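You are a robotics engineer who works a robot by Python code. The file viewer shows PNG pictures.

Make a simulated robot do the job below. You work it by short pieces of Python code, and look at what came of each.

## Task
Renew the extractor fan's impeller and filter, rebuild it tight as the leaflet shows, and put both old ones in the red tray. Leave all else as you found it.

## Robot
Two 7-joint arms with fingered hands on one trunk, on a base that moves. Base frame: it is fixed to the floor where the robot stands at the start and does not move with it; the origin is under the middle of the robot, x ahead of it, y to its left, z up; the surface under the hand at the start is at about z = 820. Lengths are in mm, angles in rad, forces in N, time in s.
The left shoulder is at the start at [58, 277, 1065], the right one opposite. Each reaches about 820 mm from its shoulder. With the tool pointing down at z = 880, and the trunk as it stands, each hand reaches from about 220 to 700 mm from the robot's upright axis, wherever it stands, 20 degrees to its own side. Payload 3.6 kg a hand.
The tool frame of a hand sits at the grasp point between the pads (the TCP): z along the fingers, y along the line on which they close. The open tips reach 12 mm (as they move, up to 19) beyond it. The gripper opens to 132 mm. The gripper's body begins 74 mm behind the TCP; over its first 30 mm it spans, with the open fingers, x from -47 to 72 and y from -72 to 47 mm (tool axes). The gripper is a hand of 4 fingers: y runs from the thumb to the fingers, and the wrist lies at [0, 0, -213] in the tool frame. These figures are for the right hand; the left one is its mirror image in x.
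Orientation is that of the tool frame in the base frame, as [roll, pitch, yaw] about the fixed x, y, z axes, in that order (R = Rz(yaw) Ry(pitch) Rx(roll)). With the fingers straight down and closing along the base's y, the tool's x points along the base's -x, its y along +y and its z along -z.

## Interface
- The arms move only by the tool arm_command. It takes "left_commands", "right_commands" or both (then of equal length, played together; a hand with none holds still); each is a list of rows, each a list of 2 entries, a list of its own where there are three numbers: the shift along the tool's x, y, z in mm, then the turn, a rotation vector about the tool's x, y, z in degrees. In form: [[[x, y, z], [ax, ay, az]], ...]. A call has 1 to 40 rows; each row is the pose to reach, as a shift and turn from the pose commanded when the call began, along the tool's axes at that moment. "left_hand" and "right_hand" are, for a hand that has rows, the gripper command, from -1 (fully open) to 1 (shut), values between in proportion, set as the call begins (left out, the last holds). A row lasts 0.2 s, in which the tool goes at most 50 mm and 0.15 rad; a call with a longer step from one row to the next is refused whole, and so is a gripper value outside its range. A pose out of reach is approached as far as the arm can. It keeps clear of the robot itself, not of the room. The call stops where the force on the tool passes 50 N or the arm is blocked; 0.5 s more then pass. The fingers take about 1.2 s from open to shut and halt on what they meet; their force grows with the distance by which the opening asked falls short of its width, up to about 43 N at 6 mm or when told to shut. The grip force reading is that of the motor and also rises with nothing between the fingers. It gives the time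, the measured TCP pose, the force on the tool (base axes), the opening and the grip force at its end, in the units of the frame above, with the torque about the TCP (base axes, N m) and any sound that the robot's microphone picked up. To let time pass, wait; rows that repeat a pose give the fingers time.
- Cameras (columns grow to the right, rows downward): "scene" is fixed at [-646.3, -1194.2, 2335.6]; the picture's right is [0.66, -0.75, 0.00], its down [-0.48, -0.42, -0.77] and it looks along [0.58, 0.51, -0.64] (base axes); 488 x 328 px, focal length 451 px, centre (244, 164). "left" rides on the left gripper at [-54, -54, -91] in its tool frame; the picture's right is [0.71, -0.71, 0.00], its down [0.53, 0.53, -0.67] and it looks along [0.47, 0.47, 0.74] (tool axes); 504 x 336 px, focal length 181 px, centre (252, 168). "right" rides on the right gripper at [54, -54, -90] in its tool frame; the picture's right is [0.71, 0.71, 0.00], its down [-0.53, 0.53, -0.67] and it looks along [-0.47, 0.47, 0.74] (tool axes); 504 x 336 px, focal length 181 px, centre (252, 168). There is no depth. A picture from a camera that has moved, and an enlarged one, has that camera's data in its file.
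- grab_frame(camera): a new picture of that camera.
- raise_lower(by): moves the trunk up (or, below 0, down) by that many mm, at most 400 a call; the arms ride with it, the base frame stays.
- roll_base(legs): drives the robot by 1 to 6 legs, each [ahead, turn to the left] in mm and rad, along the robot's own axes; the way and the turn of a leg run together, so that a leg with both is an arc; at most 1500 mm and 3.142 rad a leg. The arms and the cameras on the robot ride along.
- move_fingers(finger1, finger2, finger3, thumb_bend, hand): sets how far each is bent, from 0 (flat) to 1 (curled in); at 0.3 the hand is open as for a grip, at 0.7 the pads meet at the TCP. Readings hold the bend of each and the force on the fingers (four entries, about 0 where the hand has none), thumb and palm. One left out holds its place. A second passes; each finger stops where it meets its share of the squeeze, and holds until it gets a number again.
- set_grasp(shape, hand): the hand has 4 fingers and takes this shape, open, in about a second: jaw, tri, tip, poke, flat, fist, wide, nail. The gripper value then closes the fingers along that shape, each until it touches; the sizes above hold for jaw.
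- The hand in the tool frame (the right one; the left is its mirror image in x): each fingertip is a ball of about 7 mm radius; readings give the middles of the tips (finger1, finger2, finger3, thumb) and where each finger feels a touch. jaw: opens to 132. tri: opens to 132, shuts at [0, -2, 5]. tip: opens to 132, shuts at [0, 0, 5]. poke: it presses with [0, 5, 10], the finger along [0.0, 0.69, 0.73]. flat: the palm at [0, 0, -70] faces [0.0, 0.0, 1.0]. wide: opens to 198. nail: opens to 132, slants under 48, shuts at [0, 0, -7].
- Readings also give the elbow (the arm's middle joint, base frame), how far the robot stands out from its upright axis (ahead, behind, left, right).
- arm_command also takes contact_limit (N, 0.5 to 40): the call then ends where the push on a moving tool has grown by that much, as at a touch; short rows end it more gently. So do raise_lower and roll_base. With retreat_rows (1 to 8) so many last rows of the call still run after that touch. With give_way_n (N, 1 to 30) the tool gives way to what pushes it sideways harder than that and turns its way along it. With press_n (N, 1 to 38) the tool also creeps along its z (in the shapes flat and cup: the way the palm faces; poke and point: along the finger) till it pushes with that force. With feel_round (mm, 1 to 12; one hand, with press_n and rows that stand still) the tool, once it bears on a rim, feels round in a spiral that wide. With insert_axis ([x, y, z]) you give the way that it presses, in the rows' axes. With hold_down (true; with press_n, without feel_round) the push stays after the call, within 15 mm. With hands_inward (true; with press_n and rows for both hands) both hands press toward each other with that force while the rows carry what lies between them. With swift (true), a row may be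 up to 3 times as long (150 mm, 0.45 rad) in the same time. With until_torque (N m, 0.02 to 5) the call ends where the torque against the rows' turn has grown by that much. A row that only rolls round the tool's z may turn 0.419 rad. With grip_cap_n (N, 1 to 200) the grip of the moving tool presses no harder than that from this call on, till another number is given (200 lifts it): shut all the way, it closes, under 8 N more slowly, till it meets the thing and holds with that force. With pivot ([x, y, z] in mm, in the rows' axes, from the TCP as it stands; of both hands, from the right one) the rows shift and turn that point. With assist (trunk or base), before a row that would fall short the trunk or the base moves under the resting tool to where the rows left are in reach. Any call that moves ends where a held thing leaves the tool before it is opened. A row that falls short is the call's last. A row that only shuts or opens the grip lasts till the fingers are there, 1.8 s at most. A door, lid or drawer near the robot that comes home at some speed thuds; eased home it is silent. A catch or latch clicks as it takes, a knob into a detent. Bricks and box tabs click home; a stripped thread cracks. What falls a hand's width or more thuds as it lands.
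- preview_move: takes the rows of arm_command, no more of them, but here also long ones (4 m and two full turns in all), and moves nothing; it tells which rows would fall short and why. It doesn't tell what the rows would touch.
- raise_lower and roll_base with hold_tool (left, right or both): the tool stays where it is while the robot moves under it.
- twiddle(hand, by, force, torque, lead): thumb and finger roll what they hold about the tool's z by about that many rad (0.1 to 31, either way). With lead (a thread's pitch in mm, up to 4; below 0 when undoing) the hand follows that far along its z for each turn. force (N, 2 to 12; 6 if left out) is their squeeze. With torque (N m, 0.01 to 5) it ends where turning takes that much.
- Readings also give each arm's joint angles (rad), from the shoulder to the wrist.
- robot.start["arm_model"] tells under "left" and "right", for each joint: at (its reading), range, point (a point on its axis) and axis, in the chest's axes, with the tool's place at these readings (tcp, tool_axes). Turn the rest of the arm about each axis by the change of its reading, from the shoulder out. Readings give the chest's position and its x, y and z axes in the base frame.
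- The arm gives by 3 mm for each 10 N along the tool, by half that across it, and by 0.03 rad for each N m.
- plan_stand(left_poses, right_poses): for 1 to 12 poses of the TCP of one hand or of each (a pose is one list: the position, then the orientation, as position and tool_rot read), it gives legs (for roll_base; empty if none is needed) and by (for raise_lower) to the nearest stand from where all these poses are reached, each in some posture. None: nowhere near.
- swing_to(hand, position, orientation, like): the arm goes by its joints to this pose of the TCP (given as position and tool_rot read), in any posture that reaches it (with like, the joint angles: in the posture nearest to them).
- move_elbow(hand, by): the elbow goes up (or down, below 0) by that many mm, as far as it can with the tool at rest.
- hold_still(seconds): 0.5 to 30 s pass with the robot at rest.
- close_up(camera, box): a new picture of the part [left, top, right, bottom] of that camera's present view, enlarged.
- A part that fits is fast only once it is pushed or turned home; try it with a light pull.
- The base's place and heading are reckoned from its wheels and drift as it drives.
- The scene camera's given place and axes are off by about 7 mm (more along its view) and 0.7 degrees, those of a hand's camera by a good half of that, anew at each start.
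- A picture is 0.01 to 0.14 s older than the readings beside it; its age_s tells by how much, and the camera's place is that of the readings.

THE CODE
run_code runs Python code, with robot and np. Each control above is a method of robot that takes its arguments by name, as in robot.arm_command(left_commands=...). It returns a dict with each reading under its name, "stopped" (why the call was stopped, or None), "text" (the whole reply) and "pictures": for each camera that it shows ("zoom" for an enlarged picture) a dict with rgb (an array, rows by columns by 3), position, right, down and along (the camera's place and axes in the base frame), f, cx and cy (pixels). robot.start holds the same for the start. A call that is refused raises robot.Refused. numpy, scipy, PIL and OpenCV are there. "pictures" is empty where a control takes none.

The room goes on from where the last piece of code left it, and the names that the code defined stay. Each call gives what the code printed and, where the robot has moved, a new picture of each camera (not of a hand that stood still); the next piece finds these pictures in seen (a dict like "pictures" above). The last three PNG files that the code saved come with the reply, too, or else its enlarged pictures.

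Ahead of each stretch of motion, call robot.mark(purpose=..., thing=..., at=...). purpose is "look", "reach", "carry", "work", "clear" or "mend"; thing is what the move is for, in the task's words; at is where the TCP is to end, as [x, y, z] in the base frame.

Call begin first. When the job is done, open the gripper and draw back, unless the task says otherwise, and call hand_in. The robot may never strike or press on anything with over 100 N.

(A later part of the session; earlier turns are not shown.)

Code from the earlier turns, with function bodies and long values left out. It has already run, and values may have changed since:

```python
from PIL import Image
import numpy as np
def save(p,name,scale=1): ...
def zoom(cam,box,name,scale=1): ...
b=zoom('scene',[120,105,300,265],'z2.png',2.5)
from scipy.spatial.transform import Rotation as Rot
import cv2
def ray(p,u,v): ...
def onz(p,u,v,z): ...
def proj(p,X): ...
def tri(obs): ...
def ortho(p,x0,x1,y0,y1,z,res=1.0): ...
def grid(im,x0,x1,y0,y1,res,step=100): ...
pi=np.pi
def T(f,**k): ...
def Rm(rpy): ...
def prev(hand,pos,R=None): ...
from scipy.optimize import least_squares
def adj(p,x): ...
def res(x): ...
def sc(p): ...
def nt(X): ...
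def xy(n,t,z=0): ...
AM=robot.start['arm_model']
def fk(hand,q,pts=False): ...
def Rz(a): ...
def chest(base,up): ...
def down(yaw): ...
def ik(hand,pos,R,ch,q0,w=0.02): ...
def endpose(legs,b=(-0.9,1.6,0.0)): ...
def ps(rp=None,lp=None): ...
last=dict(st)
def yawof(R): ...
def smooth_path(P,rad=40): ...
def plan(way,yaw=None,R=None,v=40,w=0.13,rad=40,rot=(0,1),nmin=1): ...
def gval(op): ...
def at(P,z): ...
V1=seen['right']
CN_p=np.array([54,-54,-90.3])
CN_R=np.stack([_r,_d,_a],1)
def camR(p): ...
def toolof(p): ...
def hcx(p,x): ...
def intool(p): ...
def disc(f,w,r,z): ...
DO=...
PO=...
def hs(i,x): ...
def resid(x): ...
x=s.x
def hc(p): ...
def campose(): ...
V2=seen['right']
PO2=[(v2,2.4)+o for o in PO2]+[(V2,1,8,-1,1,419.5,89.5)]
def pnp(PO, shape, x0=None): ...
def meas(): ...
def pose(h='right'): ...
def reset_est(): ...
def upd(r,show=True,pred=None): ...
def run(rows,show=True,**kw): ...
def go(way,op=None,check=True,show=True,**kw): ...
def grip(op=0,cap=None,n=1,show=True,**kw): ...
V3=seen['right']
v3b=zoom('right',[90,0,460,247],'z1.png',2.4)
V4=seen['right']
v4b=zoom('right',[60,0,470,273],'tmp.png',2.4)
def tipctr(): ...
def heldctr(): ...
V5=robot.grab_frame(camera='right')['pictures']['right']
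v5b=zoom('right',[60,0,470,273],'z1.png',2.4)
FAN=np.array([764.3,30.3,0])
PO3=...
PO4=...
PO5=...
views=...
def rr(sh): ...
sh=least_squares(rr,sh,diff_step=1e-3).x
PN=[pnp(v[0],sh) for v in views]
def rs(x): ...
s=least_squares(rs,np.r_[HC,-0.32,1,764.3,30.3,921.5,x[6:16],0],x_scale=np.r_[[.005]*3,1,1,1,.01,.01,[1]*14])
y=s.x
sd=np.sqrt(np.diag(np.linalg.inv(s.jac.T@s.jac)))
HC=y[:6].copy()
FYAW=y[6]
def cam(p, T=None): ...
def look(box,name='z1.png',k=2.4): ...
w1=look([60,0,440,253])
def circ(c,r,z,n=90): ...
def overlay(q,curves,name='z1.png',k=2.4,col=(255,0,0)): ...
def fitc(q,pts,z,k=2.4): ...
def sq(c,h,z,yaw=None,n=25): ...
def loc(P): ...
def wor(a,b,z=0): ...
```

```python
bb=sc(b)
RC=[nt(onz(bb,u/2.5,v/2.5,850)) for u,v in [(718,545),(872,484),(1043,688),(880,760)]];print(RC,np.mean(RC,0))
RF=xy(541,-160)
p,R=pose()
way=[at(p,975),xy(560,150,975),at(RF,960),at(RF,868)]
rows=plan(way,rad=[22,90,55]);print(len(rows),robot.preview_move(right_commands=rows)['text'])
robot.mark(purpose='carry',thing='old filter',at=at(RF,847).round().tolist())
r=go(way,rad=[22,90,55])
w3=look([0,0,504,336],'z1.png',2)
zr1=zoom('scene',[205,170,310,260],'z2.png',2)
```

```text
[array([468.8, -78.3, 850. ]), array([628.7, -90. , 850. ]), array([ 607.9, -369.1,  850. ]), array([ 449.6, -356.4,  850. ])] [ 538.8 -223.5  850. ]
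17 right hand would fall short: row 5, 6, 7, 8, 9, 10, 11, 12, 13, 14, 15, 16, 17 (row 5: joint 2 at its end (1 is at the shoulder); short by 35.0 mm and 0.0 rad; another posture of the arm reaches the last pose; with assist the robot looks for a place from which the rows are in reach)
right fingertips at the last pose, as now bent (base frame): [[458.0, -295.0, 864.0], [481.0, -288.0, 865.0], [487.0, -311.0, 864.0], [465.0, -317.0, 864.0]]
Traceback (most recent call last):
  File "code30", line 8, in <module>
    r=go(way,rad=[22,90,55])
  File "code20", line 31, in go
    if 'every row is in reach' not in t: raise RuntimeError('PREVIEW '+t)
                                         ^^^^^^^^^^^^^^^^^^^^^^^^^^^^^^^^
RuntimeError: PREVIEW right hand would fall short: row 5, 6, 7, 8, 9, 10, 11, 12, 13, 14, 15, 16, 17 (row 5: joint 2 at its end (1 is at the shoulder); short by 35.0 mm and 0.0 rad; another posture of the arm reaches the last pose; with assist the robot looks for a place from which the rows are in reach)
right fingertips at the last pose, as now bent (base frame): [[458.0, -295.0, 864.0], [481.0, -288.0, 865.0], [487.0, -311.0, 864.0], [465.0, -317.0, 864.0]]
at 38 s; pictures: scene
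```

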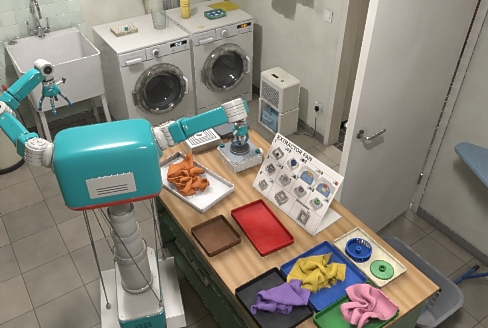

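```python
def chnow(): return np.array(last['chest axes']).T,np.array(last['chest position'],float)
q_now=np.array(last['right_joint angles']);ch=chnow();p,R=pose()
t_,Rt_,P_=fk('right',q_now,True);print('model err',ch[0]@t_+ch[1]-p)
def ik_el(pos,R,q0,ez):
    Rc,pc=ch;rg=np.array(AM['right']['range'])
    def f(q):
        t,Rt,P=fk('right',q,True)
        return np.concatenate([(Rc@t+pc-pos)/10,Rot.from_matrix(Rc@Rt@R.T).as_rotvec()*20,0.02*(q-q0),[((Rc@P[3]+pc)[2]-ez)/200]])
    return least_squares(f,np.clip(q0,rg[:,0]+1e-3,rg[:,1]-1e-3),bounds=(rg[:,0],rg[:,1])).x
np.set_printoptions(precision=2)
for dz in (0,40,65):
    q=ik_el(p,R,q_now,last['right_elbow'][2]+dz);print('dz',dz,q)
    pts,s_=smooth_path([p]+way,[22,90,55])
    for u in np.linspace(0,1,31)[1:]:
        X=np.array([np.interp(u*s_[-1],s_,pts[:,j]) for j in range(3)])
        q,e,er,el=ik('right',X,R,ch,q)
        if round(u*30)%5==0: print('   ',nt(X).round(),q,round(e,1),nt(el).round())
np.set_printoptions(precision=1)
for w_ in ([at(p,975),xy(640,120,975),xy(600,-130,960),xy(560,-150,868)],[at(p,940),xy(640,120,940),xy(600,-130,900),xy(560,-150,868)]):
    print(robot.preview_move(right_commands=plan(w_,rad=[12,90,30]))['text'])
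```

```text
model err [-0.3 -0.9  2. ]
dz 0 [ 1.1   2.26 -1.71  1.92  1.9  -0.99 -0.32]
    [675. 213. 975.] [ 1.12  2.49 -1.62  2.14  1.91 -1.1  -0.29] 0.0 [ 519.    2. 1310.]
    [593. 157. 974.] [ 0.88  2.57 -1.57  2.35  1.92 -1.01 -0.23] 31.0 [ 498.   13. 1346.]
    [555.  67. 971.] [ 0.13  2.57 -1.73  2.3   2.86 -0.39 -1.48] 59.2 [ 512.  112. 1396.]
    [549. -33. 966.] [ 0.25  2.57 -2.08  2.16  2.86 -0.46 -1.74] 41.0 [ 503.   84. 1392.]
    [ 543. -132.  957.] [ 0.52  2.57 -2.44  1.89  2.86 -0.59 -1.97] 24.2 [ 489.   37. 1374.]
    [ 541. -160.  868.] [ 0.67  2.57 -2.57  1.96  2.81 -0.36 -1.94] 43.5 [ 485.   16. 1358.]
dz 40 [ 0.48  2.27 -1.28  1.92  2.15 -0.8  -0.44]
    [675. 213. 975.] [ 0.55  2.52 -1.33  2.13  2.22 -0.81 -0.48] 0.0 [ 512.   63. 1374.]
    [593. 157. 974.] [ 0.88  2.57 -1.57  2.35  1.92 -1.01 -0.23] 31.0 [ 498.   13. 1346.]
    [555.  67. 971.] [ 0.13  2.57 -1.73  2.3   2.86 -0.39 -1.48] 59.2 [ 512.  112. 1396.]
    [549. -33. 966.] [ 0.25  2.57 -2.08  2.16  2.86 -0.46 -1.74] 41.0 [ 503.   84. 1392.]
    [ 543. -132.  957.] [ 0.52  2.57 -2.44  1.89  2.86 -0.59 -1.97] 24.2 [ 489.   37. 1374.]
    [ 541. -160.  868.] [ 0.67  2.57 -2.57  1.96  2.81 -0.36 -1.94] 43.5 [ 485.   16. 1358.]
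dz 65 [ 0.05  2.35 -1.01  1.9   2.44 -0.66 -0.63]
    [675. 213. 975.] [ 0.31  2.57 -1.22  2.13  2.42 -0.69 -0.64] 0.0 [ 508.   99. 1395.]
    [593. 157. 974.] [ 0.88  2.57 -1.57  2.35  1.92 -1.01 -0.23] 31.0 [ 498.   13. 1346.]
    [555.  67. 971.] [ 0.13  2.57 -1.73  2.3   2.86 -0.39 -1.48] 59.2 [ 512.  112. 1396.]
    [549. -33. 966.] [ 0.25  2.57 -2.08  2.16  2.86 -0.46 -1.74] 41.0 [ 503.   84. 1392.]
    [ 543. -132.  957.] [ 0.52  2.57 -2.44  1.89  2.86 -0.59 -1.97] 24.2 [ 489.   37. 1374.]
    [ 541. -160.  868.] [ 0.67  2.57 -2.57  1.96  2.81 -0.36 -1.94] 43.5 [ 485.   16. 1358.]
right hand would fall short: row 5, 6, 7, 8, 9, 10, 11, 12, 13, 14, 15, 16 (row 5: joint 2 at its end (1 is at the shoulder); short by 29.0 mm and 0.0 rad; another posture of the arm reaches the last pose; with assist the robot looks for a place from which the rows are in reach)
right fingertips at the last pose, as now bent (base frame): [[479.0, -290.0, 864.0], [502.0, -284.0, 865.0], [508.0, -307.0, 864.0], [486.0, -313.0, 864.0]]
right hand would fall short: row 5, 6, 7, 8, 9, 10, 11, 12, 13, 14 (row 5: joint 2 at its end (1 is at the shoulder); short by 26.0 mm and 0.0 rad; another posture of the arm reaches the last pose; with assist the robot looks for a place from which the rows are in reach)
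right fingertips at the last pose, as now bent (base frame): [[479.0, -290.0, 864.0], [502.0, -284.0, 865.0], [508.0, -307.0, 864.0], [486.0, -313.0, 864.0]]
at 38 s; pictures: scene
```

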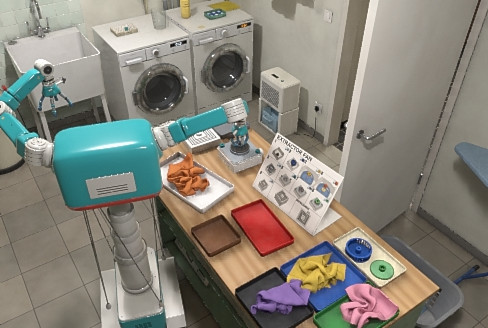

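```python
OF=xy(340,532)
p,R=pose()
way=[at(p,975),at(OF,965),at(OF,856)]
rows=plan(way,rad=[22,60],yaw=180);print(len(rows),robot.preview_move(right_commands=rows)['text'])
robot.mark(purpose='carry',thing='old filter',at=at(OF,844).round().tolist())
r=go(way,rad=[22,60],yaw=180,rot=(0.1,0.85))
r=go([at(OF,834)],v=3,contact_limit=2.5)
zf6=zoom('scene',[215,132,269,168],'z1.png',2.5)
w3=look([0,0,504,336],'z2.png',2)
```

```text
18 every row is in reach
right fingertips at the last pose, as now bent (base frame): [[458.0, 417.0, 851.0], [475.0, 434.0, 852.0], [491.0, 417.0, 851.0], [475.0, 401.0, 851.0]]
t 41.9 contact_force: [0.8, 0.2, -1.1] | torque: [-0.02, 0.0, -0.01] | grip_width: 23.2 | grip_force: 14.6 | finger forces: [13.6, 12.7, 13.4, 0.0, 12.6, 0.0] | fingertips: [[16.9, 0.8, 5.6], [-0.1, 16.8, 3.8], [-15.8, 0.0, 4.0], [0.4, -16.3, 4.0]] | touch: [[13.2, -0.7, 4.9], [-0.7, 14.2, 4.3], [-13.4, 0.1, 5.9], [0.2, -11.7, 4.8]] | joint angles: [1.274, 0.958, -1.433, 2.155, 1.353, -1.354, 0.881] | right joints allow a turn about the tool's z of: [2.094, -3.84] | robot x, y, heading: [122.3, 226.9, 0.972]
   meas [474.8 416.4 855.7] est [474.8 416.3 855.9] nt [340.  532.2 855.7] tilt [-5.   0.4] yaw 179.7 elbow nt [ 585.  394. 1136.]
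t 44.2 contact_force: [1.1, -0.4, 3.3] | torque: [0.0, -0.04, 0.03] | grip_width: 23.1 | grip_force: 14.5 | finger forces: [13.5, 12.9, 13.7, 0.0, 13.3, 0.1] | fingertips: [[16.9, 0.8, 5.6], [-0.1, 16.8, 3.8], [-15.8, 0.0, 4.0], [0.4, -16.3, 4.0]] | touch: [[13.1, -0.6, 4.5], [-0.4, 14.7, 4.6], [-13.2, -0.2, 4.2], [-0.1, -11.6, 4.2]] | joint angles: [1.244, 0.939, -1.452, 2.131, 1.312, -1.337, 0.878] | right joints allow a turn about the tool's z of: [2.443, -3.84] | robot x, y, heading: [122.3, 226.9, 0.972] | stopped in row 9 (right hand): the force on the tool changed by as much as was asked; the commanded pose now lies on the row's line, as far along as the tool got
   meas [475.6 417.3 838.4] est [475.6 417.3 838.4] nt [340.5 533.3 838.4] tilt [-5.   0.4] yaw 179.7 elbow nt [ 585.  396. 1127.]
at 44 s; pictures: scene, right, z1.png, z2.png
```

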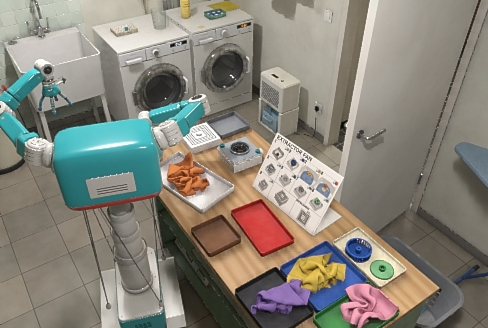

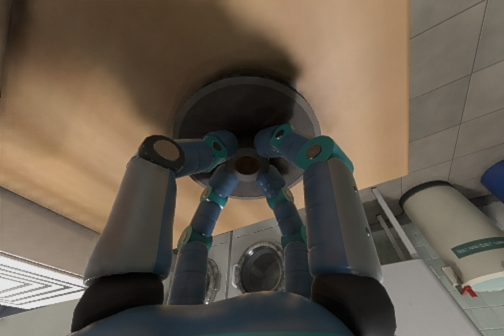

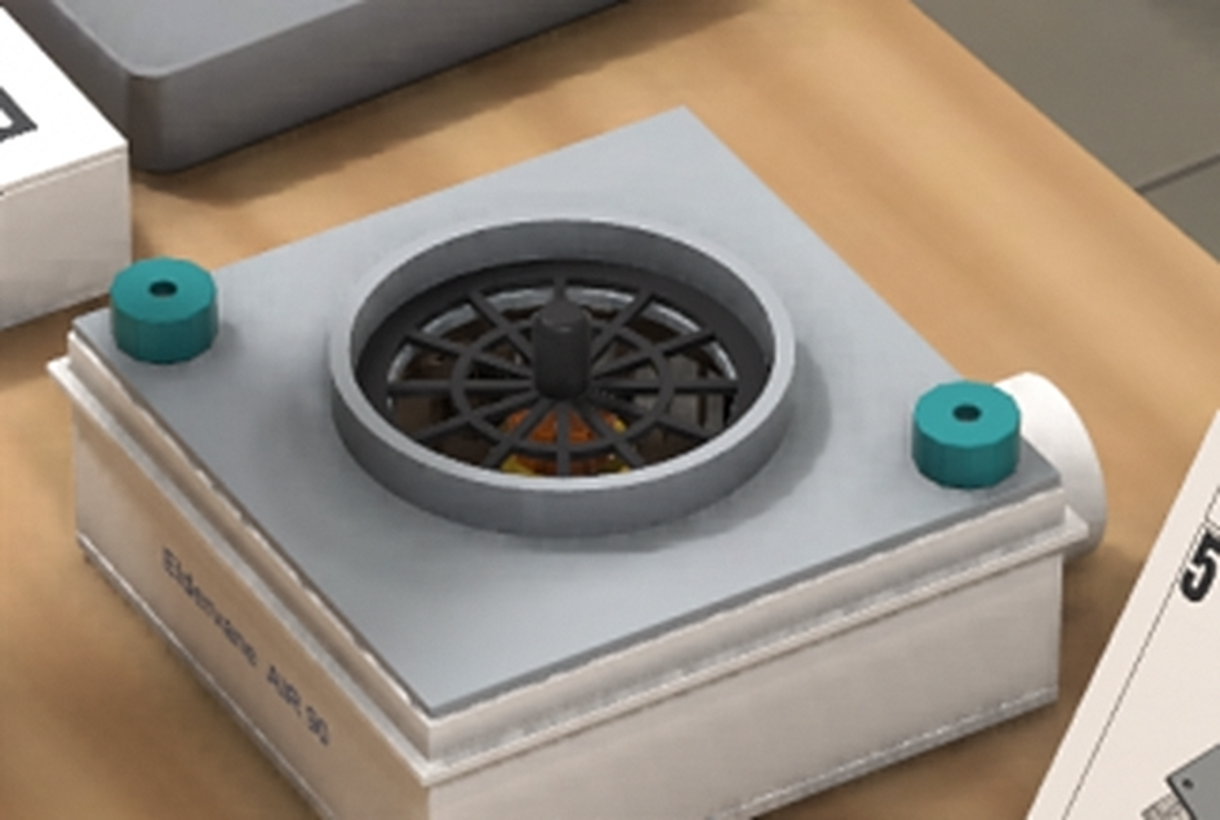

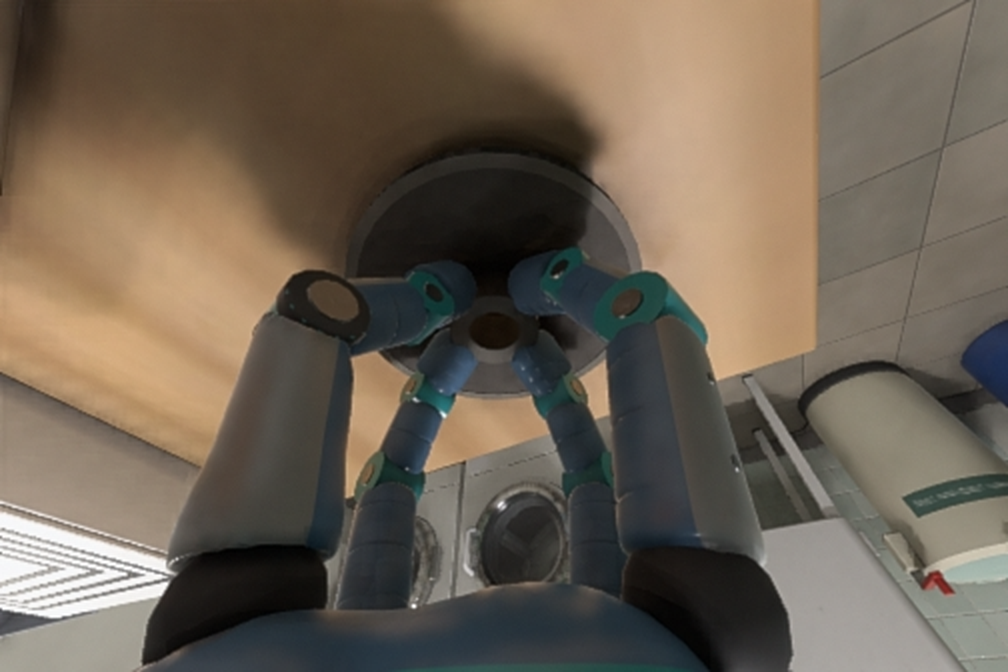

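```python
OFC=heldctr();OFZ=pose()[0][2]
print(OFC,nt(OFC),'table corner',nt(onz(w3,815/2,350/2,821)))
robot.mark(purpose='clear',thing='old filter',at=at(pose()[0],900).round().tolist())
r=grip(42,show=False)
robot.mark(purpose='reach',thing='guard',at=at(FAN,910).round().tolist())
FAN=np.array([764.6,30.3,0])
r=go([at(pose()[0],960),at(FAN,960),at(FAN,938)],rad=[60,20],yaw=150,rot=(0.1,0.9))
w4=look([110,20,390,207])
overlay(w4,[circ(FAN,6,913,20),circ(FAN,49.5,905),circ(FAN,48,895),sq(FAN,84,891.5),circ(wor(-68,68),12.5,905.5,30)])
```

```text
[475.  417.6 834.1] [339.9 533.4 834.1] table corner [240.9 620.3 821. ]
t 49.7 contact_force: [-0.2, 0.3, 0.0] | torque: [0.03, -0.01, -0.04] | grip_width: 41.2 | grip_force: 0.1 | finger forces: [0.0, 0.0, 0.0, 0.0, 0.0, 0.1] | fingertips: [[27.3, 0.2, 5.0], [0.6, 27.6, 5.2], [-27.8, 0.4, 6.3], [1.0, -27.4, 5.0]] | joint angles: [1.098, 2.283, -1.655, 1.923, 1.925, -1.04, -0.326] | right joints allow a turn about the tool's z of: [3.316, -2.618] | robot x, y, heading: [122.3, 226.9, 0.972]
   meas [765.   32.3 940. ] est [764.7  31.  938.7] nt [725.7 244.1 940. ] tilt [1.2 0. ] yaw 150.2 elbow nt [ 566.   43. 1292.]
at 50 s; pictures: scene, right, z1.png
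```

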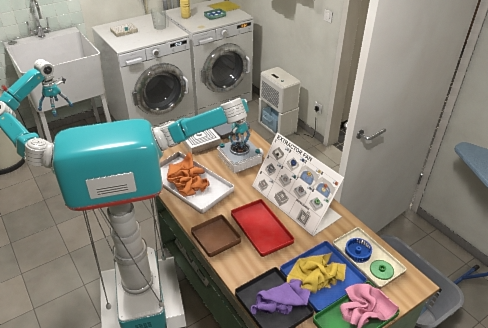

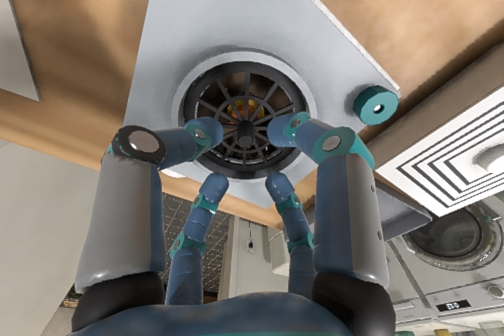

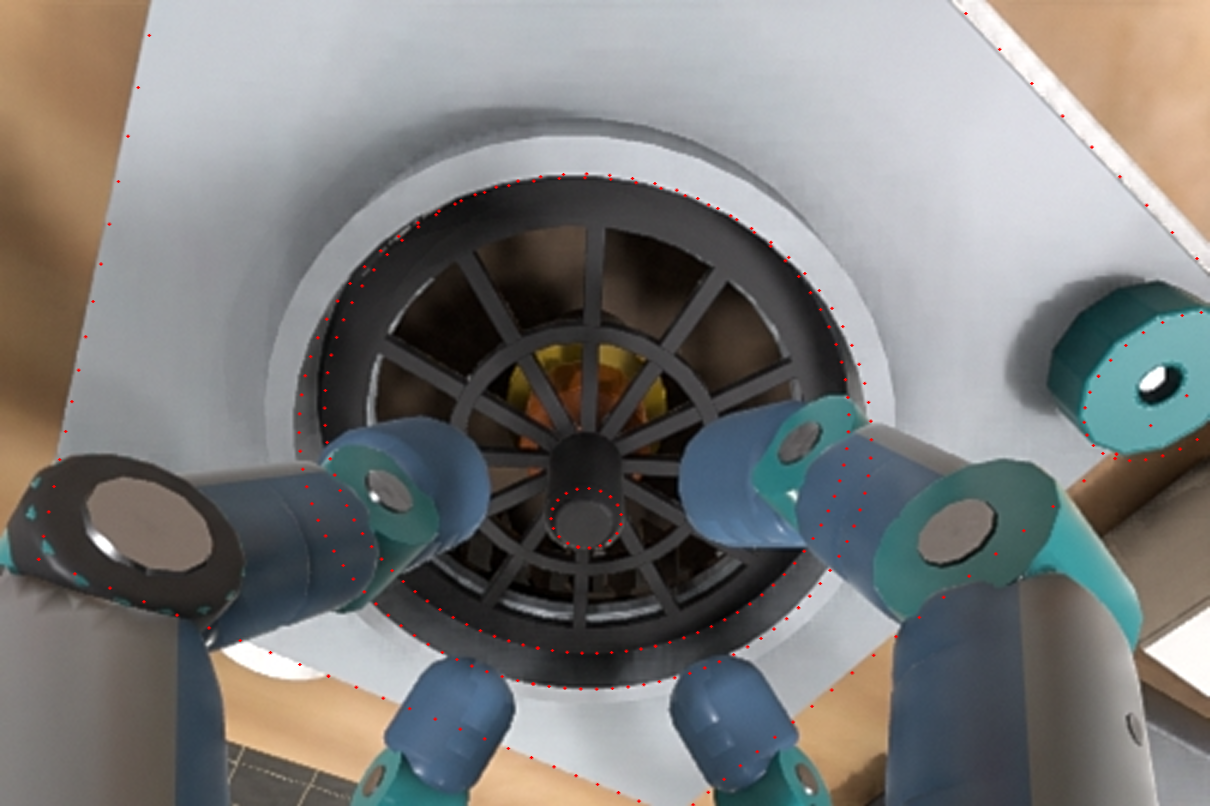

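```python
r=go([at(FAN,909.5)],v=8,contact_limit=3)
r=grip(0,cap=12,n=3)
print(tipctr(),heldctr());GUAZ=pose()[0][2]
w5=look([150,60,354,196],'z1.png',2)
robot.mark(purpose='work',thing='guard',at=(pose()[0]+[0,0,16]).round().tolist())
r=go([pose()[0]+[0,0,16]],v=4,contact_limit=10)
zf5=zoom('scene',[215,132,269,168],'z2.png',2.5)
```

```text
t 51.6 contact_force: [0.4, 0.1, -0.3] | torque: [-0.02, 0.03, 0.0] | grip_width: 41.2 | grip_force: 0.0 | finger forces: [0.0, 0.0, 0.0, 0.0, 0.1, 0.1] | fingertips: [[27.3, 0.2, 5.0], [0.6, 27.6, 5.2], [-27.8, 0.4, 6.3], [1.0, -27.4, 5.0]] | joint angles: [1.066, 2.234, -1.714, 1.913, 1.906, -0.944, -0.316] | right joints allow a turn about the tool's z of: [3.316, -2.618] | robot x, y, heading: [122.3, 226.9, 0.972]
   meas [764.4  30.5 911.8] est [764.5  30.4 910.1] nt [725.6 242.2 911.8] tilt [1.2 0. ] yaw 150.2 elbow nt [ 576.   54. 1286.]
t 53.6 contact_force: [-0.6, -0.6, 0.0] | mean force: [-0.11, -0.15, -0.03] | torque: [-0.01, -0.03, 0.01] | grip_width: 9.9 | grip_force: 12.3 | finger forces: [11.2, 11.1, 11.4, 0.1, 11.2, 0.1] | fingertips: [[10.4, 0.7, 5.1], [0.4, 10.4, 4.6], [-10.3, 0.2, 5.3], [-0.5, -10.9, 5.3]] | touch: [[7.5, 0.0, 5.4], [0.0, 6.7, 4.3], [-6.6, -0.5, 5.1], [-0.1, -7.6, 5.2]] | joint angles: [1.066, 2.234, -1.714, 1.913, 1.906, -0.944, -0.316] | right joints allow a turn about the tool's z of: [3.316, -2.618] | robot x, y, heading: [122.3, 226.9, 0.972]
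   meas [764.6  30.8 911.7] est [764.6  30.5 910.5] nt [725.7 242.6 911.7] tilt [1.2 0. ] yaw 150.2 elbow nt [ 576.   55. 1287.]
(array([ 0. , -0.2,  5.1]), array([6.7, 7.3])) [764.4  30.3 905.4]
t 55.2 contact_force: [-0.9, -0.1, 0.4] | torque: [-0.03, 0.0, 0.01] | grip_width: 9.9 | grip_force: 12.0 | finger forces: [11.1, 11.1, 11.3, 0.1, 11.2, 0.0] | fingertips: [[10.4, 0.7, 5.1], [0.4, 10.4, 4.6], [-10.3, 0.2, 5.3], [-0.5, -10.9, 5.3]] | touch: [[7.2, -0.2, 5.3], [-0.3, 6.2, 4.1], [-7.0, -0.3, 5.2], [0.4, -7.1, 5.6]] | joint angles: [1.075, 2.264, -1.676, 1.92, 1.92, -0.995, -0.325] | right joints allow a turn about the tool's z of: [3.316, -2.618] | robot x, y, heading: [122.3, 226.9, 0.972]
   meas [765.1  30.5 926.7] est [764.7  30.5 926.5] nt [726.3 242.4 926.7] tilt [ 2.9 -1. ] yaw 150.2 elbow nt [ 570.   46. 1286.]
at 55 s; pictures: scene, right, z1.png, z2.png
```

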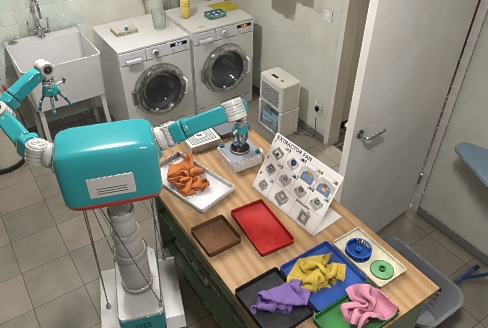

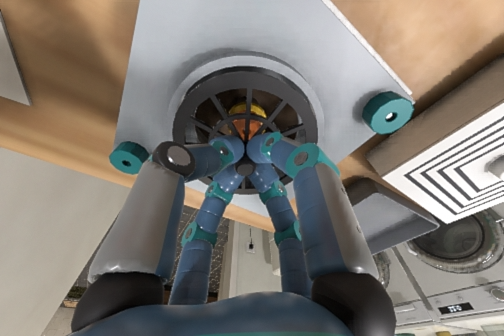

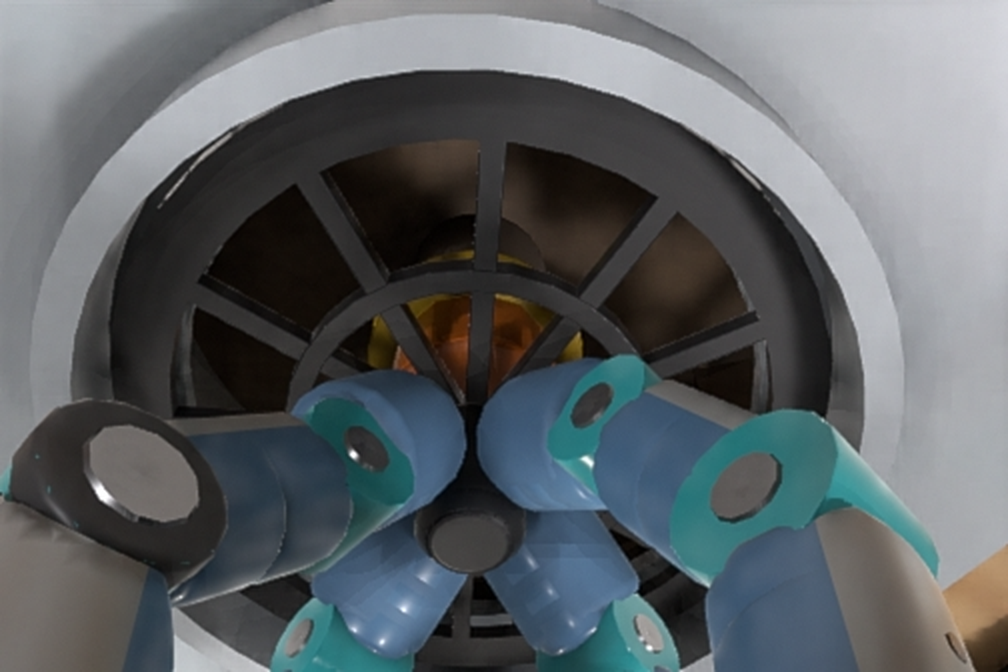

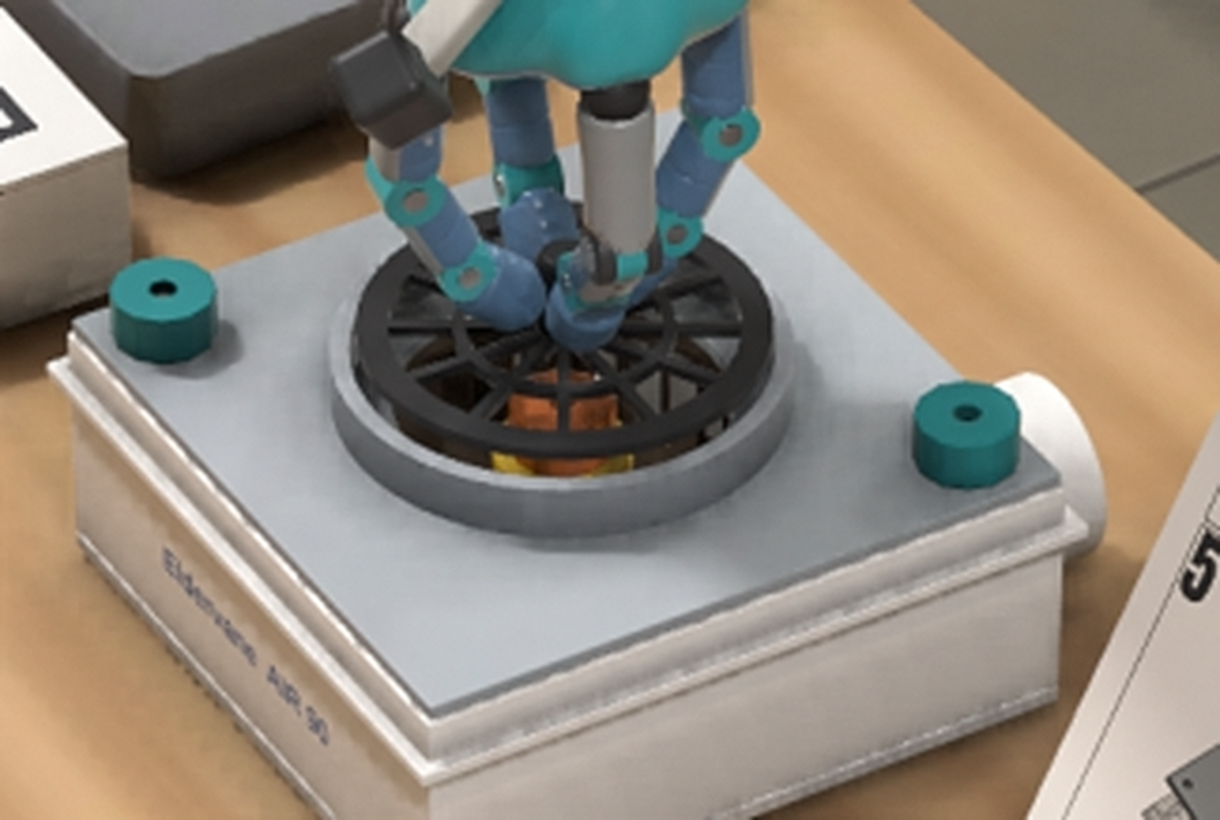

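```python
GU=xy(458,543)
p,R=pose()
robot.mark(purpose='carry',thing='guard',at=at(GU,840).round().tolist())
r=go([at(p,965),at(GU,955),at(GU,850)],rad=[20,50],yaw=165,rot=(0.1,0.85))
r=go([at(GU,830)],v=3,contact_limit=2.5)
GUC=heldctr();GUZ=pose()[0][2];print(GUC,nt(GUC))
zf6=zoom('scene',[215,132,269,168],'z1.png',2.5)
q=sc(zf6)
for z in (903,905.5,908): print(z,loc(onz(q,163/2.5,288/2.5,z)),loc(onz(q,966/2.5,412/2.5,z)))
```

```text
t 58.9 contact_force: [0.1, 0.2, -1.2] | torque: [0.04, 0.02, 0.0] | grip_width: 10.0 | grip_force: 11.9 | finger forces: [10.9, 11.0, 11.2, 0.0, 10.9, 0.0] | fingertips: [[10.4, 0.7, 5.1], [0.4, 10.4, 4.6], [-10.3, 0.2, 5.3], [-0.5, -10.9, 5.3]] | touch: [[6.8, -0.8, 5.2], [-0.1, 6.8, 6.0], [-7.0, 0.7, 4.8], [-0.3, -6.9, 4.9]] | joint angles: [1.192, 1.208, -1.405, 2.016, 1.422, -1.271, 0.742] | right joints allow a turn about the tool's z of: [2.269, -3.665] | robot x, y, heading: [122.3, 226.9, 0.972]
   meas [591.7 395.4 848. ] est [591.3 394.3 849.5] nt [458.1 544.6 848. ] tilt [ 0.8 -0.8] yaw 164.8 elbow nt [ 625.  325. 1153.]
t 60.7 contact_force: [-0.1, -0.3, -0.2] | torque: [0.01, 0.0, 0.02] | grip_width: 10.1 | grip_force: 12.0 | finger forces: [10.7, 11.9, 11.5, 0.1, 11.2, 0.0] | fingertips: [[10.4, 0.7, 5.1], [0.4, 10.4, 4.6], [-10.3, 0.2, 5.3], [-0.5, -10.9, 5.3]] | touch: [[6.8, 0.1, 5.3], [-0.8, 6.7, 5.5], [-7.7, 0.0, 5.3], [0.1, -7.1, 5.6]] | joint angles: [1.175, 1.201, -1.408, 2.007, 1.405, -1.26, 0.742] | right joints allow a turn about the tool's z of: [2.269, -3.665] | robot x, y, heading: [122.3, 226.9, 0.972] | stopped in row 6 (right hand): the force on the tool changed by as much as was asked; the commanded pose now lies on the row's line, as far along as the tool got
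   meas [592.6 395.8 839.4] est [592.6 395.8 839.4] nt [458.9 545.2 839.4] tilt [ 0.8 -0.8] yaw 164.8 elbow nt [ 625.  326. 1148.]
[592.5 395.6 834.3] [458.8 545.  834.3]
903 [-66.6  70.6] [ 68.1 -65.1]
905.5 [-68.1  67.6] [ 66.4 -67.8]
908 [-69.7  64.7] [ 64.6 -70.5]
at 61 s; pictures: scene, right, z1.png
```

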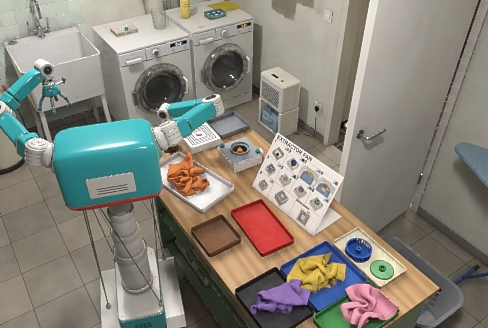

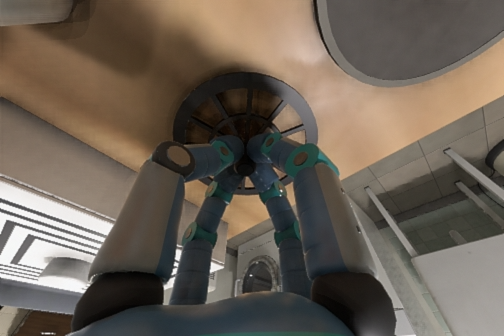

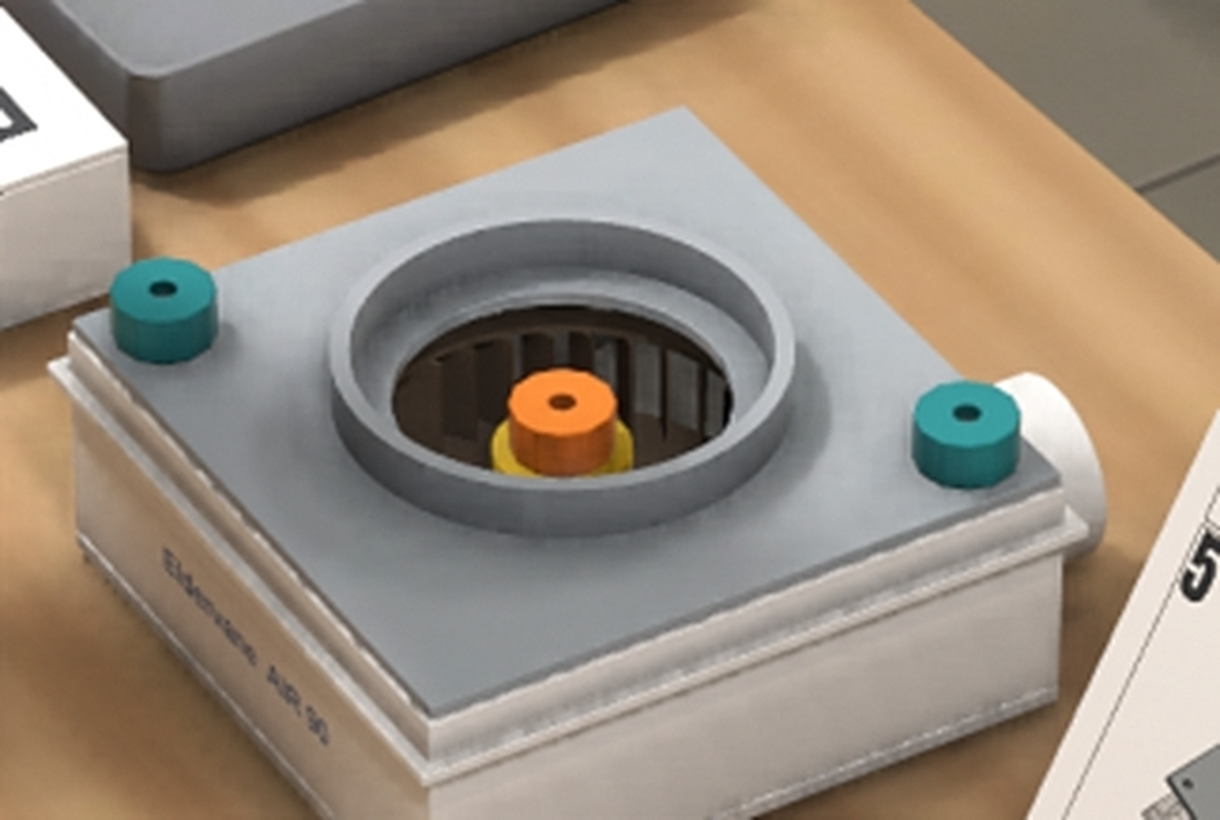

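```python
def plan(way,yaw=None,R=None,v=40,w=0.13,rad=40,rot=(0,1),nmin=1,spin=None):
    p0,R0=pose()
    if spin is not None:
        rv=np.array([0,0,-np.radians(spin)])
    else:
        if R is None: R=down(np.radians(yaw)) if yaw is not None else R0
        rv=Rot.from_matrix(R0.T@R).as_rotvec()
    pts,s=smooth_path([p0]+list(way),rad);L=s[-1]
    ang=np.linalg.norm(rv)
    n=max(nmin,1)
    while True:
        k=np.arange(1,n+1);sp=np.minimum(np.minimum(k,n+1-k)/3.0,1);u=np.cumsum(sp)/sp.sum()
        ur=np.clip((u-rot[0])/(rot[1]-rot[0]),0,1)
        if (np.diff(np.r_[0,u]).max()*L<=v and np.diff(np.r_[0,ur]).max()*ang<=w) or n>=80:break
        n+=1
    rows=[]
    for a,b_ in zip(u,ur):
        p=np.array([np.interp(a*L,s,pts[:,j]) for j in range(3)])
        rows.append([(R0.T@(p-p0)).round(3).tolist(),np.degrees(rv*b_).round(3).tolist()])
    return rows
def go(way,op=None,check=True,show=True,**kw):
    pk={k:kw.pop(k) for k in ('yaw','R','v','w','rad','rot','nmin','spin') if k in kw}
    rows=plan(way,**pk)
    if check:
        t=robot.preview_move(right_commands=rows)['text']
        if 'every row is in reach' not in t: raise RuntimeError('PREVIEW '+t)
    if op is not None: kw['right_hand']=gval(op)
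    return run(rows,show,**kw)
NA=wor(-67.6,67.5);NB=wor(67.4,-67.6);print(nt(NA),nt(NB))
robot.mark(purpose='clear',thing='guard',at=at(pose()[0],900).round().tolist())
r=grip(42,show=False)
robot.mark(purpose='reach',thing='near teal nut',at=at(NA,905).round().tolist())
p=pose()[0]
way=[at(p,955),at(NA,955),at(NA,932)]
try: r=go(way,rad=[50,18],spin=-165,w=0.36,rot=(0.12,0.95))
except robot.Refused as e:
    print('refused',e);r=go(way,rad=[50,18],yaw=0,w=0.145,rot=(0.1,0.97))
w6=look([110,20,390,207])
overlay(w6,[circ(FAN,49.5,905),sq(FAN,84,891.5),circ(NA,12.5,905.5,30),circ(NA,3,905.5,12)])
```

```text
[661.  312.2   0. ] [790.6 171.9   0. ]
refused row 3 steps farther than a row can; nothing moved
t 67.5 contact_force: [-0.2, -0.4, 0.4] | torque: [-0.06, 0.01, -0.02] | grip_width: 41.3 | grip_force: 0.2 | finger forces: [0.0, 0.0, 0.0, 0.0, 0.0, 0.0] | fingertips: [[27.8, 0.0, 5.3], [0.1, 28.3, 4.9], [-27.3, 0.1, 4.9], [-0.3, -26.5, 4.9]] | joint angles: [1.068, 2.183, -1.508, 2.131, 1.799, -1.047, 2.67] | right joints allow a turn about the tool's z of: [0.349, -5.585] | robot x, y, heading: [122.3, 226.9, 0.972]
   meas [721.9 116.3 933.5] est [721.8 115.9 932.5] nt [660.9 312.8 933.5] tilt [-2.   0.6] yaw -0.1 elbow nt [ 588.   68. 1283.]
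at 67 s; pictures: scene, right, z1.png
```

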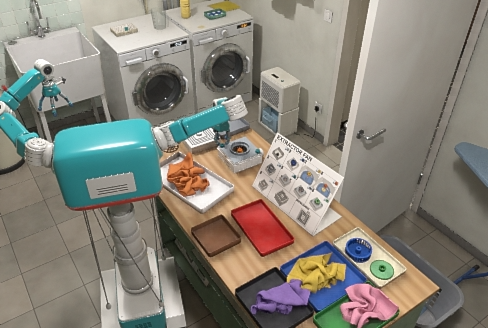

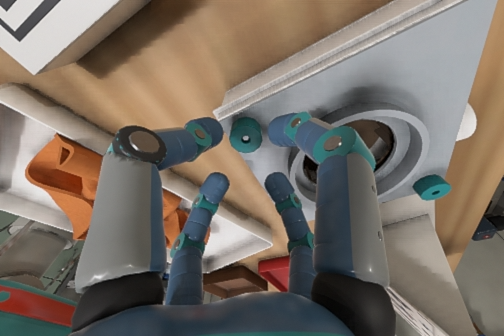

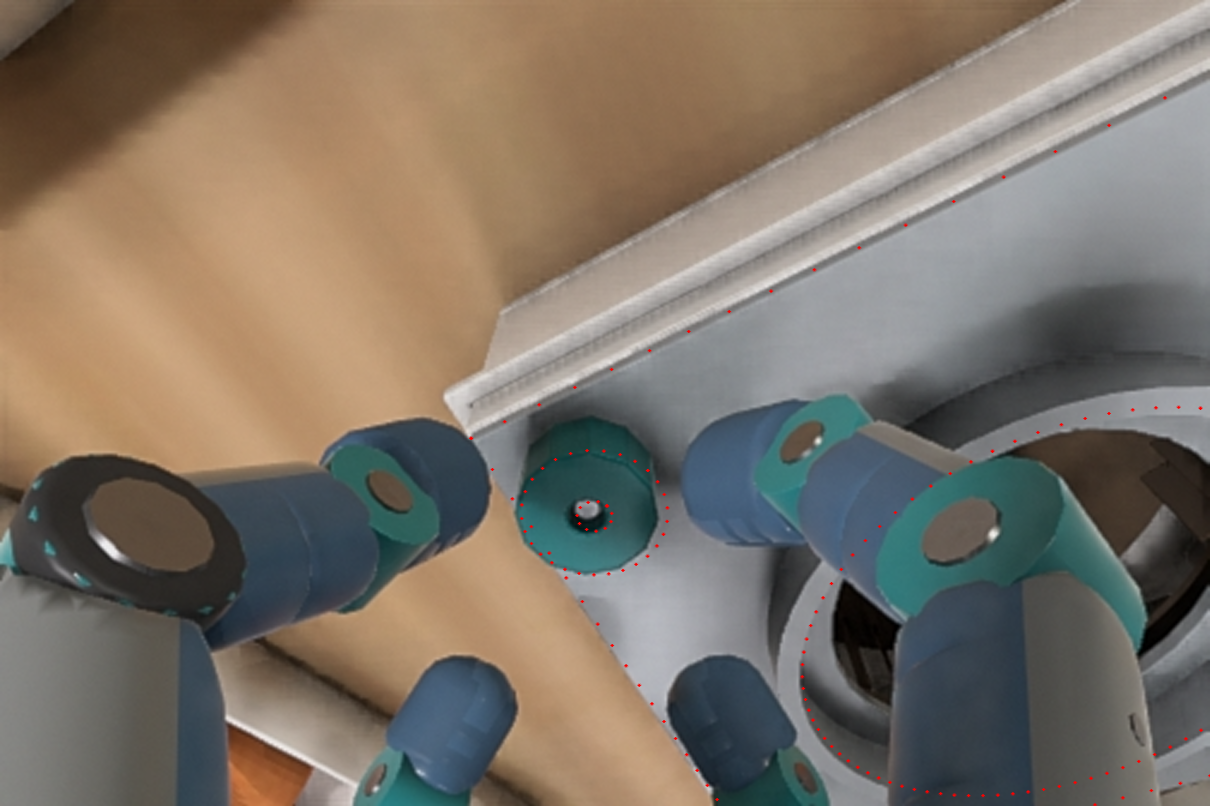

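```python
print(onz(w6,588/2.4,513/2.4,905.5),NA)
NA=(NA+at(onz(w6,588/2.4,513/2.4,905.5),0))/2
r=go([at(NA,905)],v=8,contact_limit=3)
r=grip(0,cap=16,n=3)
print(tipctr(),heldctr());NAZ=pose()[0][2]
def turn(deg,dz=0,step=23.5,show=True,**kw):
    # deg>0: anticlockwise from above; dz: rise
    n=1
    while True:
        k=np.arange(1,n+1);sp=np.minimum(np.minimum(k,n+1-k)/2.0,1);u=np.cumsum(sp)/sp.sum()
        if np.diff(np.r_[0,u]).max()*abs(deg)<=step:break
        n+=1
    rows=[[[0,0,round(-dz*a,3)],[0,0,round(-deg*a,3)]] for a in u]
    return run(rows,show,**kw)
robot.mark(purpose='work',thing='near teal nut',at=pose()[0].round().tolist())
r=turn(30,0.15,step=5,until_torque=0.45)
w7=look([60,0,440,253])
overlay(w7,[circ(FAN,49.5,905),sq(FAN,84,891.5),circ(NA,12,905.5,30),circ(NB,12,905.5,30)])
```

```text
[721.5 117.  905.5] [721.8 115.7   0. ]
t 69.3 contact_force: [0.1, -0.2, -0.9] | torque: [-0.01, 0.01, -0.03] | grip_width: 41.3 | grip_force: 0.1 | finger forces: [0.1, 0.1, 0.0, 0.0, 0.0, 0.0] | fingertips: [[27.8, 0.0, 5.3], [0.1, 28.3, 4.9], [-27.3, 0.1, 4.9], [-0.3, -26.5, 4.9]] | joint angles: [1.025, 2.136, -1.552, 2.122, 1.751, -0.965, 2.695] | right joints allow a turn about the tool's z of: [0.175, -5.585] | robot x, y, heading: [122.3, 226.9, 0.972]
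   meas [721.7 114.5 904.6] est [721.7 115.9 904.9] nt [661.2 311.  904.6] tilt [-2.   0.6] yaw 0.1 elbow nt [ 593.   77. 1280.]
t 71.1 contact_force: [-0.4, 0.3, 0.1] | mean force: [-0.14, 0.24, 0.18] | torque: [-0.01, 0.01, 0.0] | grip_width: 17.0 | grip_force: 11.4 | finger forces: [9.6, 10.1, 11.0, 0.0, 11.1, 0.1] | fingertips: [[14.3, 0.4, 5.5], [0.0, 15.2, 4.6], [-15.4, -0.2, 5.7], [0.9, -15.7, 4.9]] | touch: [[11.2, -0.2, 4.1], [0.2, 11.5, 5.2], [-12.0, 0.6, 6.3], [-0.4, -12.2, 4.9]] | joint angles: [1.025, 2.135, -1.552, 2.122, 1.749, -0.963, 2.697] | right joints allow a turn about the tool's z of: [0.175, -5.585] | robot x, y, heading: [122.3, 226.9, 0.972]
   meas [720.6 114.6 904.7] est [721.4 115.6 904.9] nt [660.1 310.8 904.7] tilt [-1.   0.6] yaw 0.2 elbow nt [ 594.   78. 1279.]
(array([-0.5, -0.2,  5.2]), array([15.7, 16.9])) [720.8 115.8 899.7]
t 73.4 contact_force: [-1.7, 2.5, 0.4] | torque: [0.02, 0.02, -0.04] | grip_width: 17.9 | grip_force: 16.0 | finger forces: [13.8, 13.9, 14.9, 0.1, 16.3, 0.0] | fingertips: [[14.3, 0.4, 5.5], [0.0, 15.2, 4.6], [-15.6, 0.1, 4.6], [0.9, -15.7, 4.9]] | touch: [[11.5, 0.1, 5.4], [0.1, 10.7, 4.5], [-11.6, 0.1, 5.7], [0.6, -12.1, 4.7]] | joint angles: [1.014, 2.135, -1.543, 2.124, 1.749, -0.962, 2.176] | right joints allow a turn about the tool's z of: [0.698, -5.061] | robot x, y, heading: [122.3, 226.9, 0.972]
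   meas [720.8 114.8 904.6] est [721.3 115.4 904.9] nt [660.3 311.1 904.6] tilt [-2.2  1.7] yaw 30.1 elbow nt [ 594.   78. 1279.]
at 73 s; pictures: scene, right, z1.png
```

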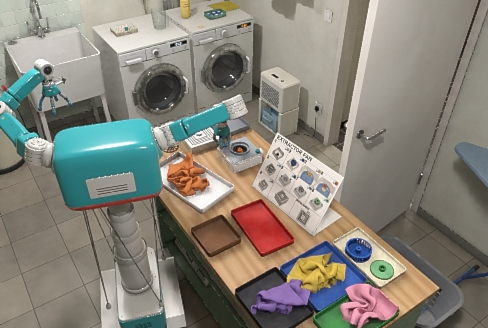

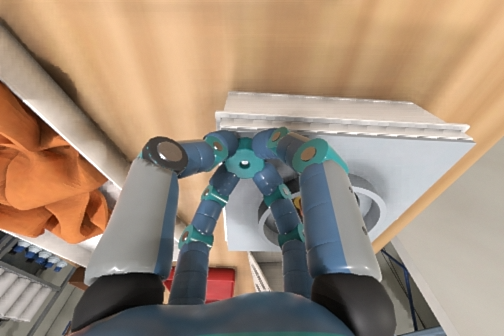

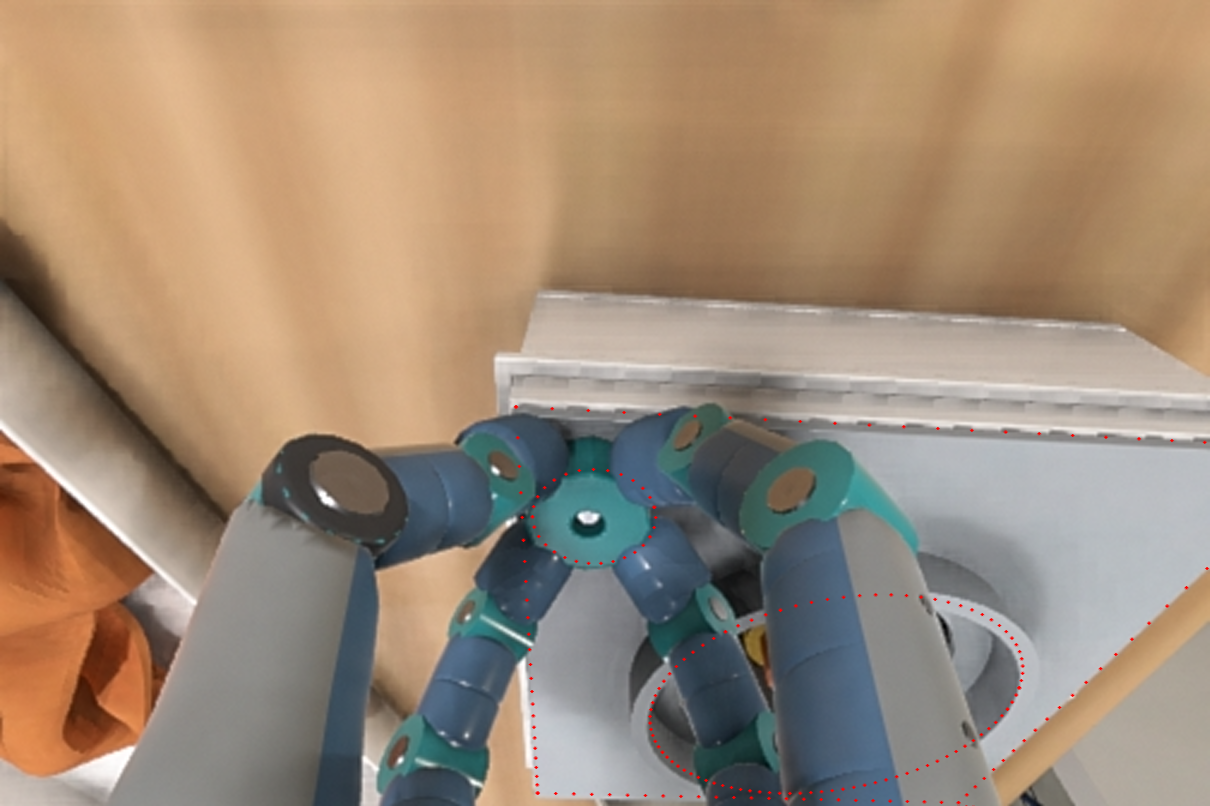

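```python
try: r=turn(280,1.6,until_torque=0.4)
except robot.Refused as e:
    print(e);r=turn(280,0,until_torque=0.4)
print(tipctr())
w8=look([190,110,300,200],'z1.png',2)
zf7=zoom('scene',[205,122,259,158],'z2.png',2)
```

```text
t 76.5 contact_force: [-1.2, 1.3, 0.4] | torque: [0.02, -0.03, -0.01] | grip_width: 17.9 | grip_force: 11.8 | finger forces: [14.2, 14.5, 15.7, 0.0, 16.0, 0.0] | fingertips: [[14.3, 0.4, 5.5], [0.0, 15.2, 4.6], [-15.6, 0.1, 4.6], [-0.8, -14.1, 5.0]] | touch: [[11.0, 0.1, 4.5], [-0.1, 11.3, 4.9], [-11.7, -0.5, 5.0], [-0.2, -12.6, 5.1]] | joint angles: [1.147, 2.136, -1.649, 2.122, 1.731, -1.002, -2.71] | right joints allow a turn about the tool's z of: [5.585, -0.175] | robot x, y, heading: [122.3, 226.9, 0.972]
   meas [719.9 115.4 905.8] est [720.9 115.4 906.3] nt [659.3 311.4 905.8] tilt [-4.8 -1.4] yaw -49.9 elbow nt [ 594.   74. 1270.]
(array([-0.6,  0.5,  4.9]), array([15.9, 15.3]))
at 76 s; pictures: scene, right, z1.png, z2.png
```

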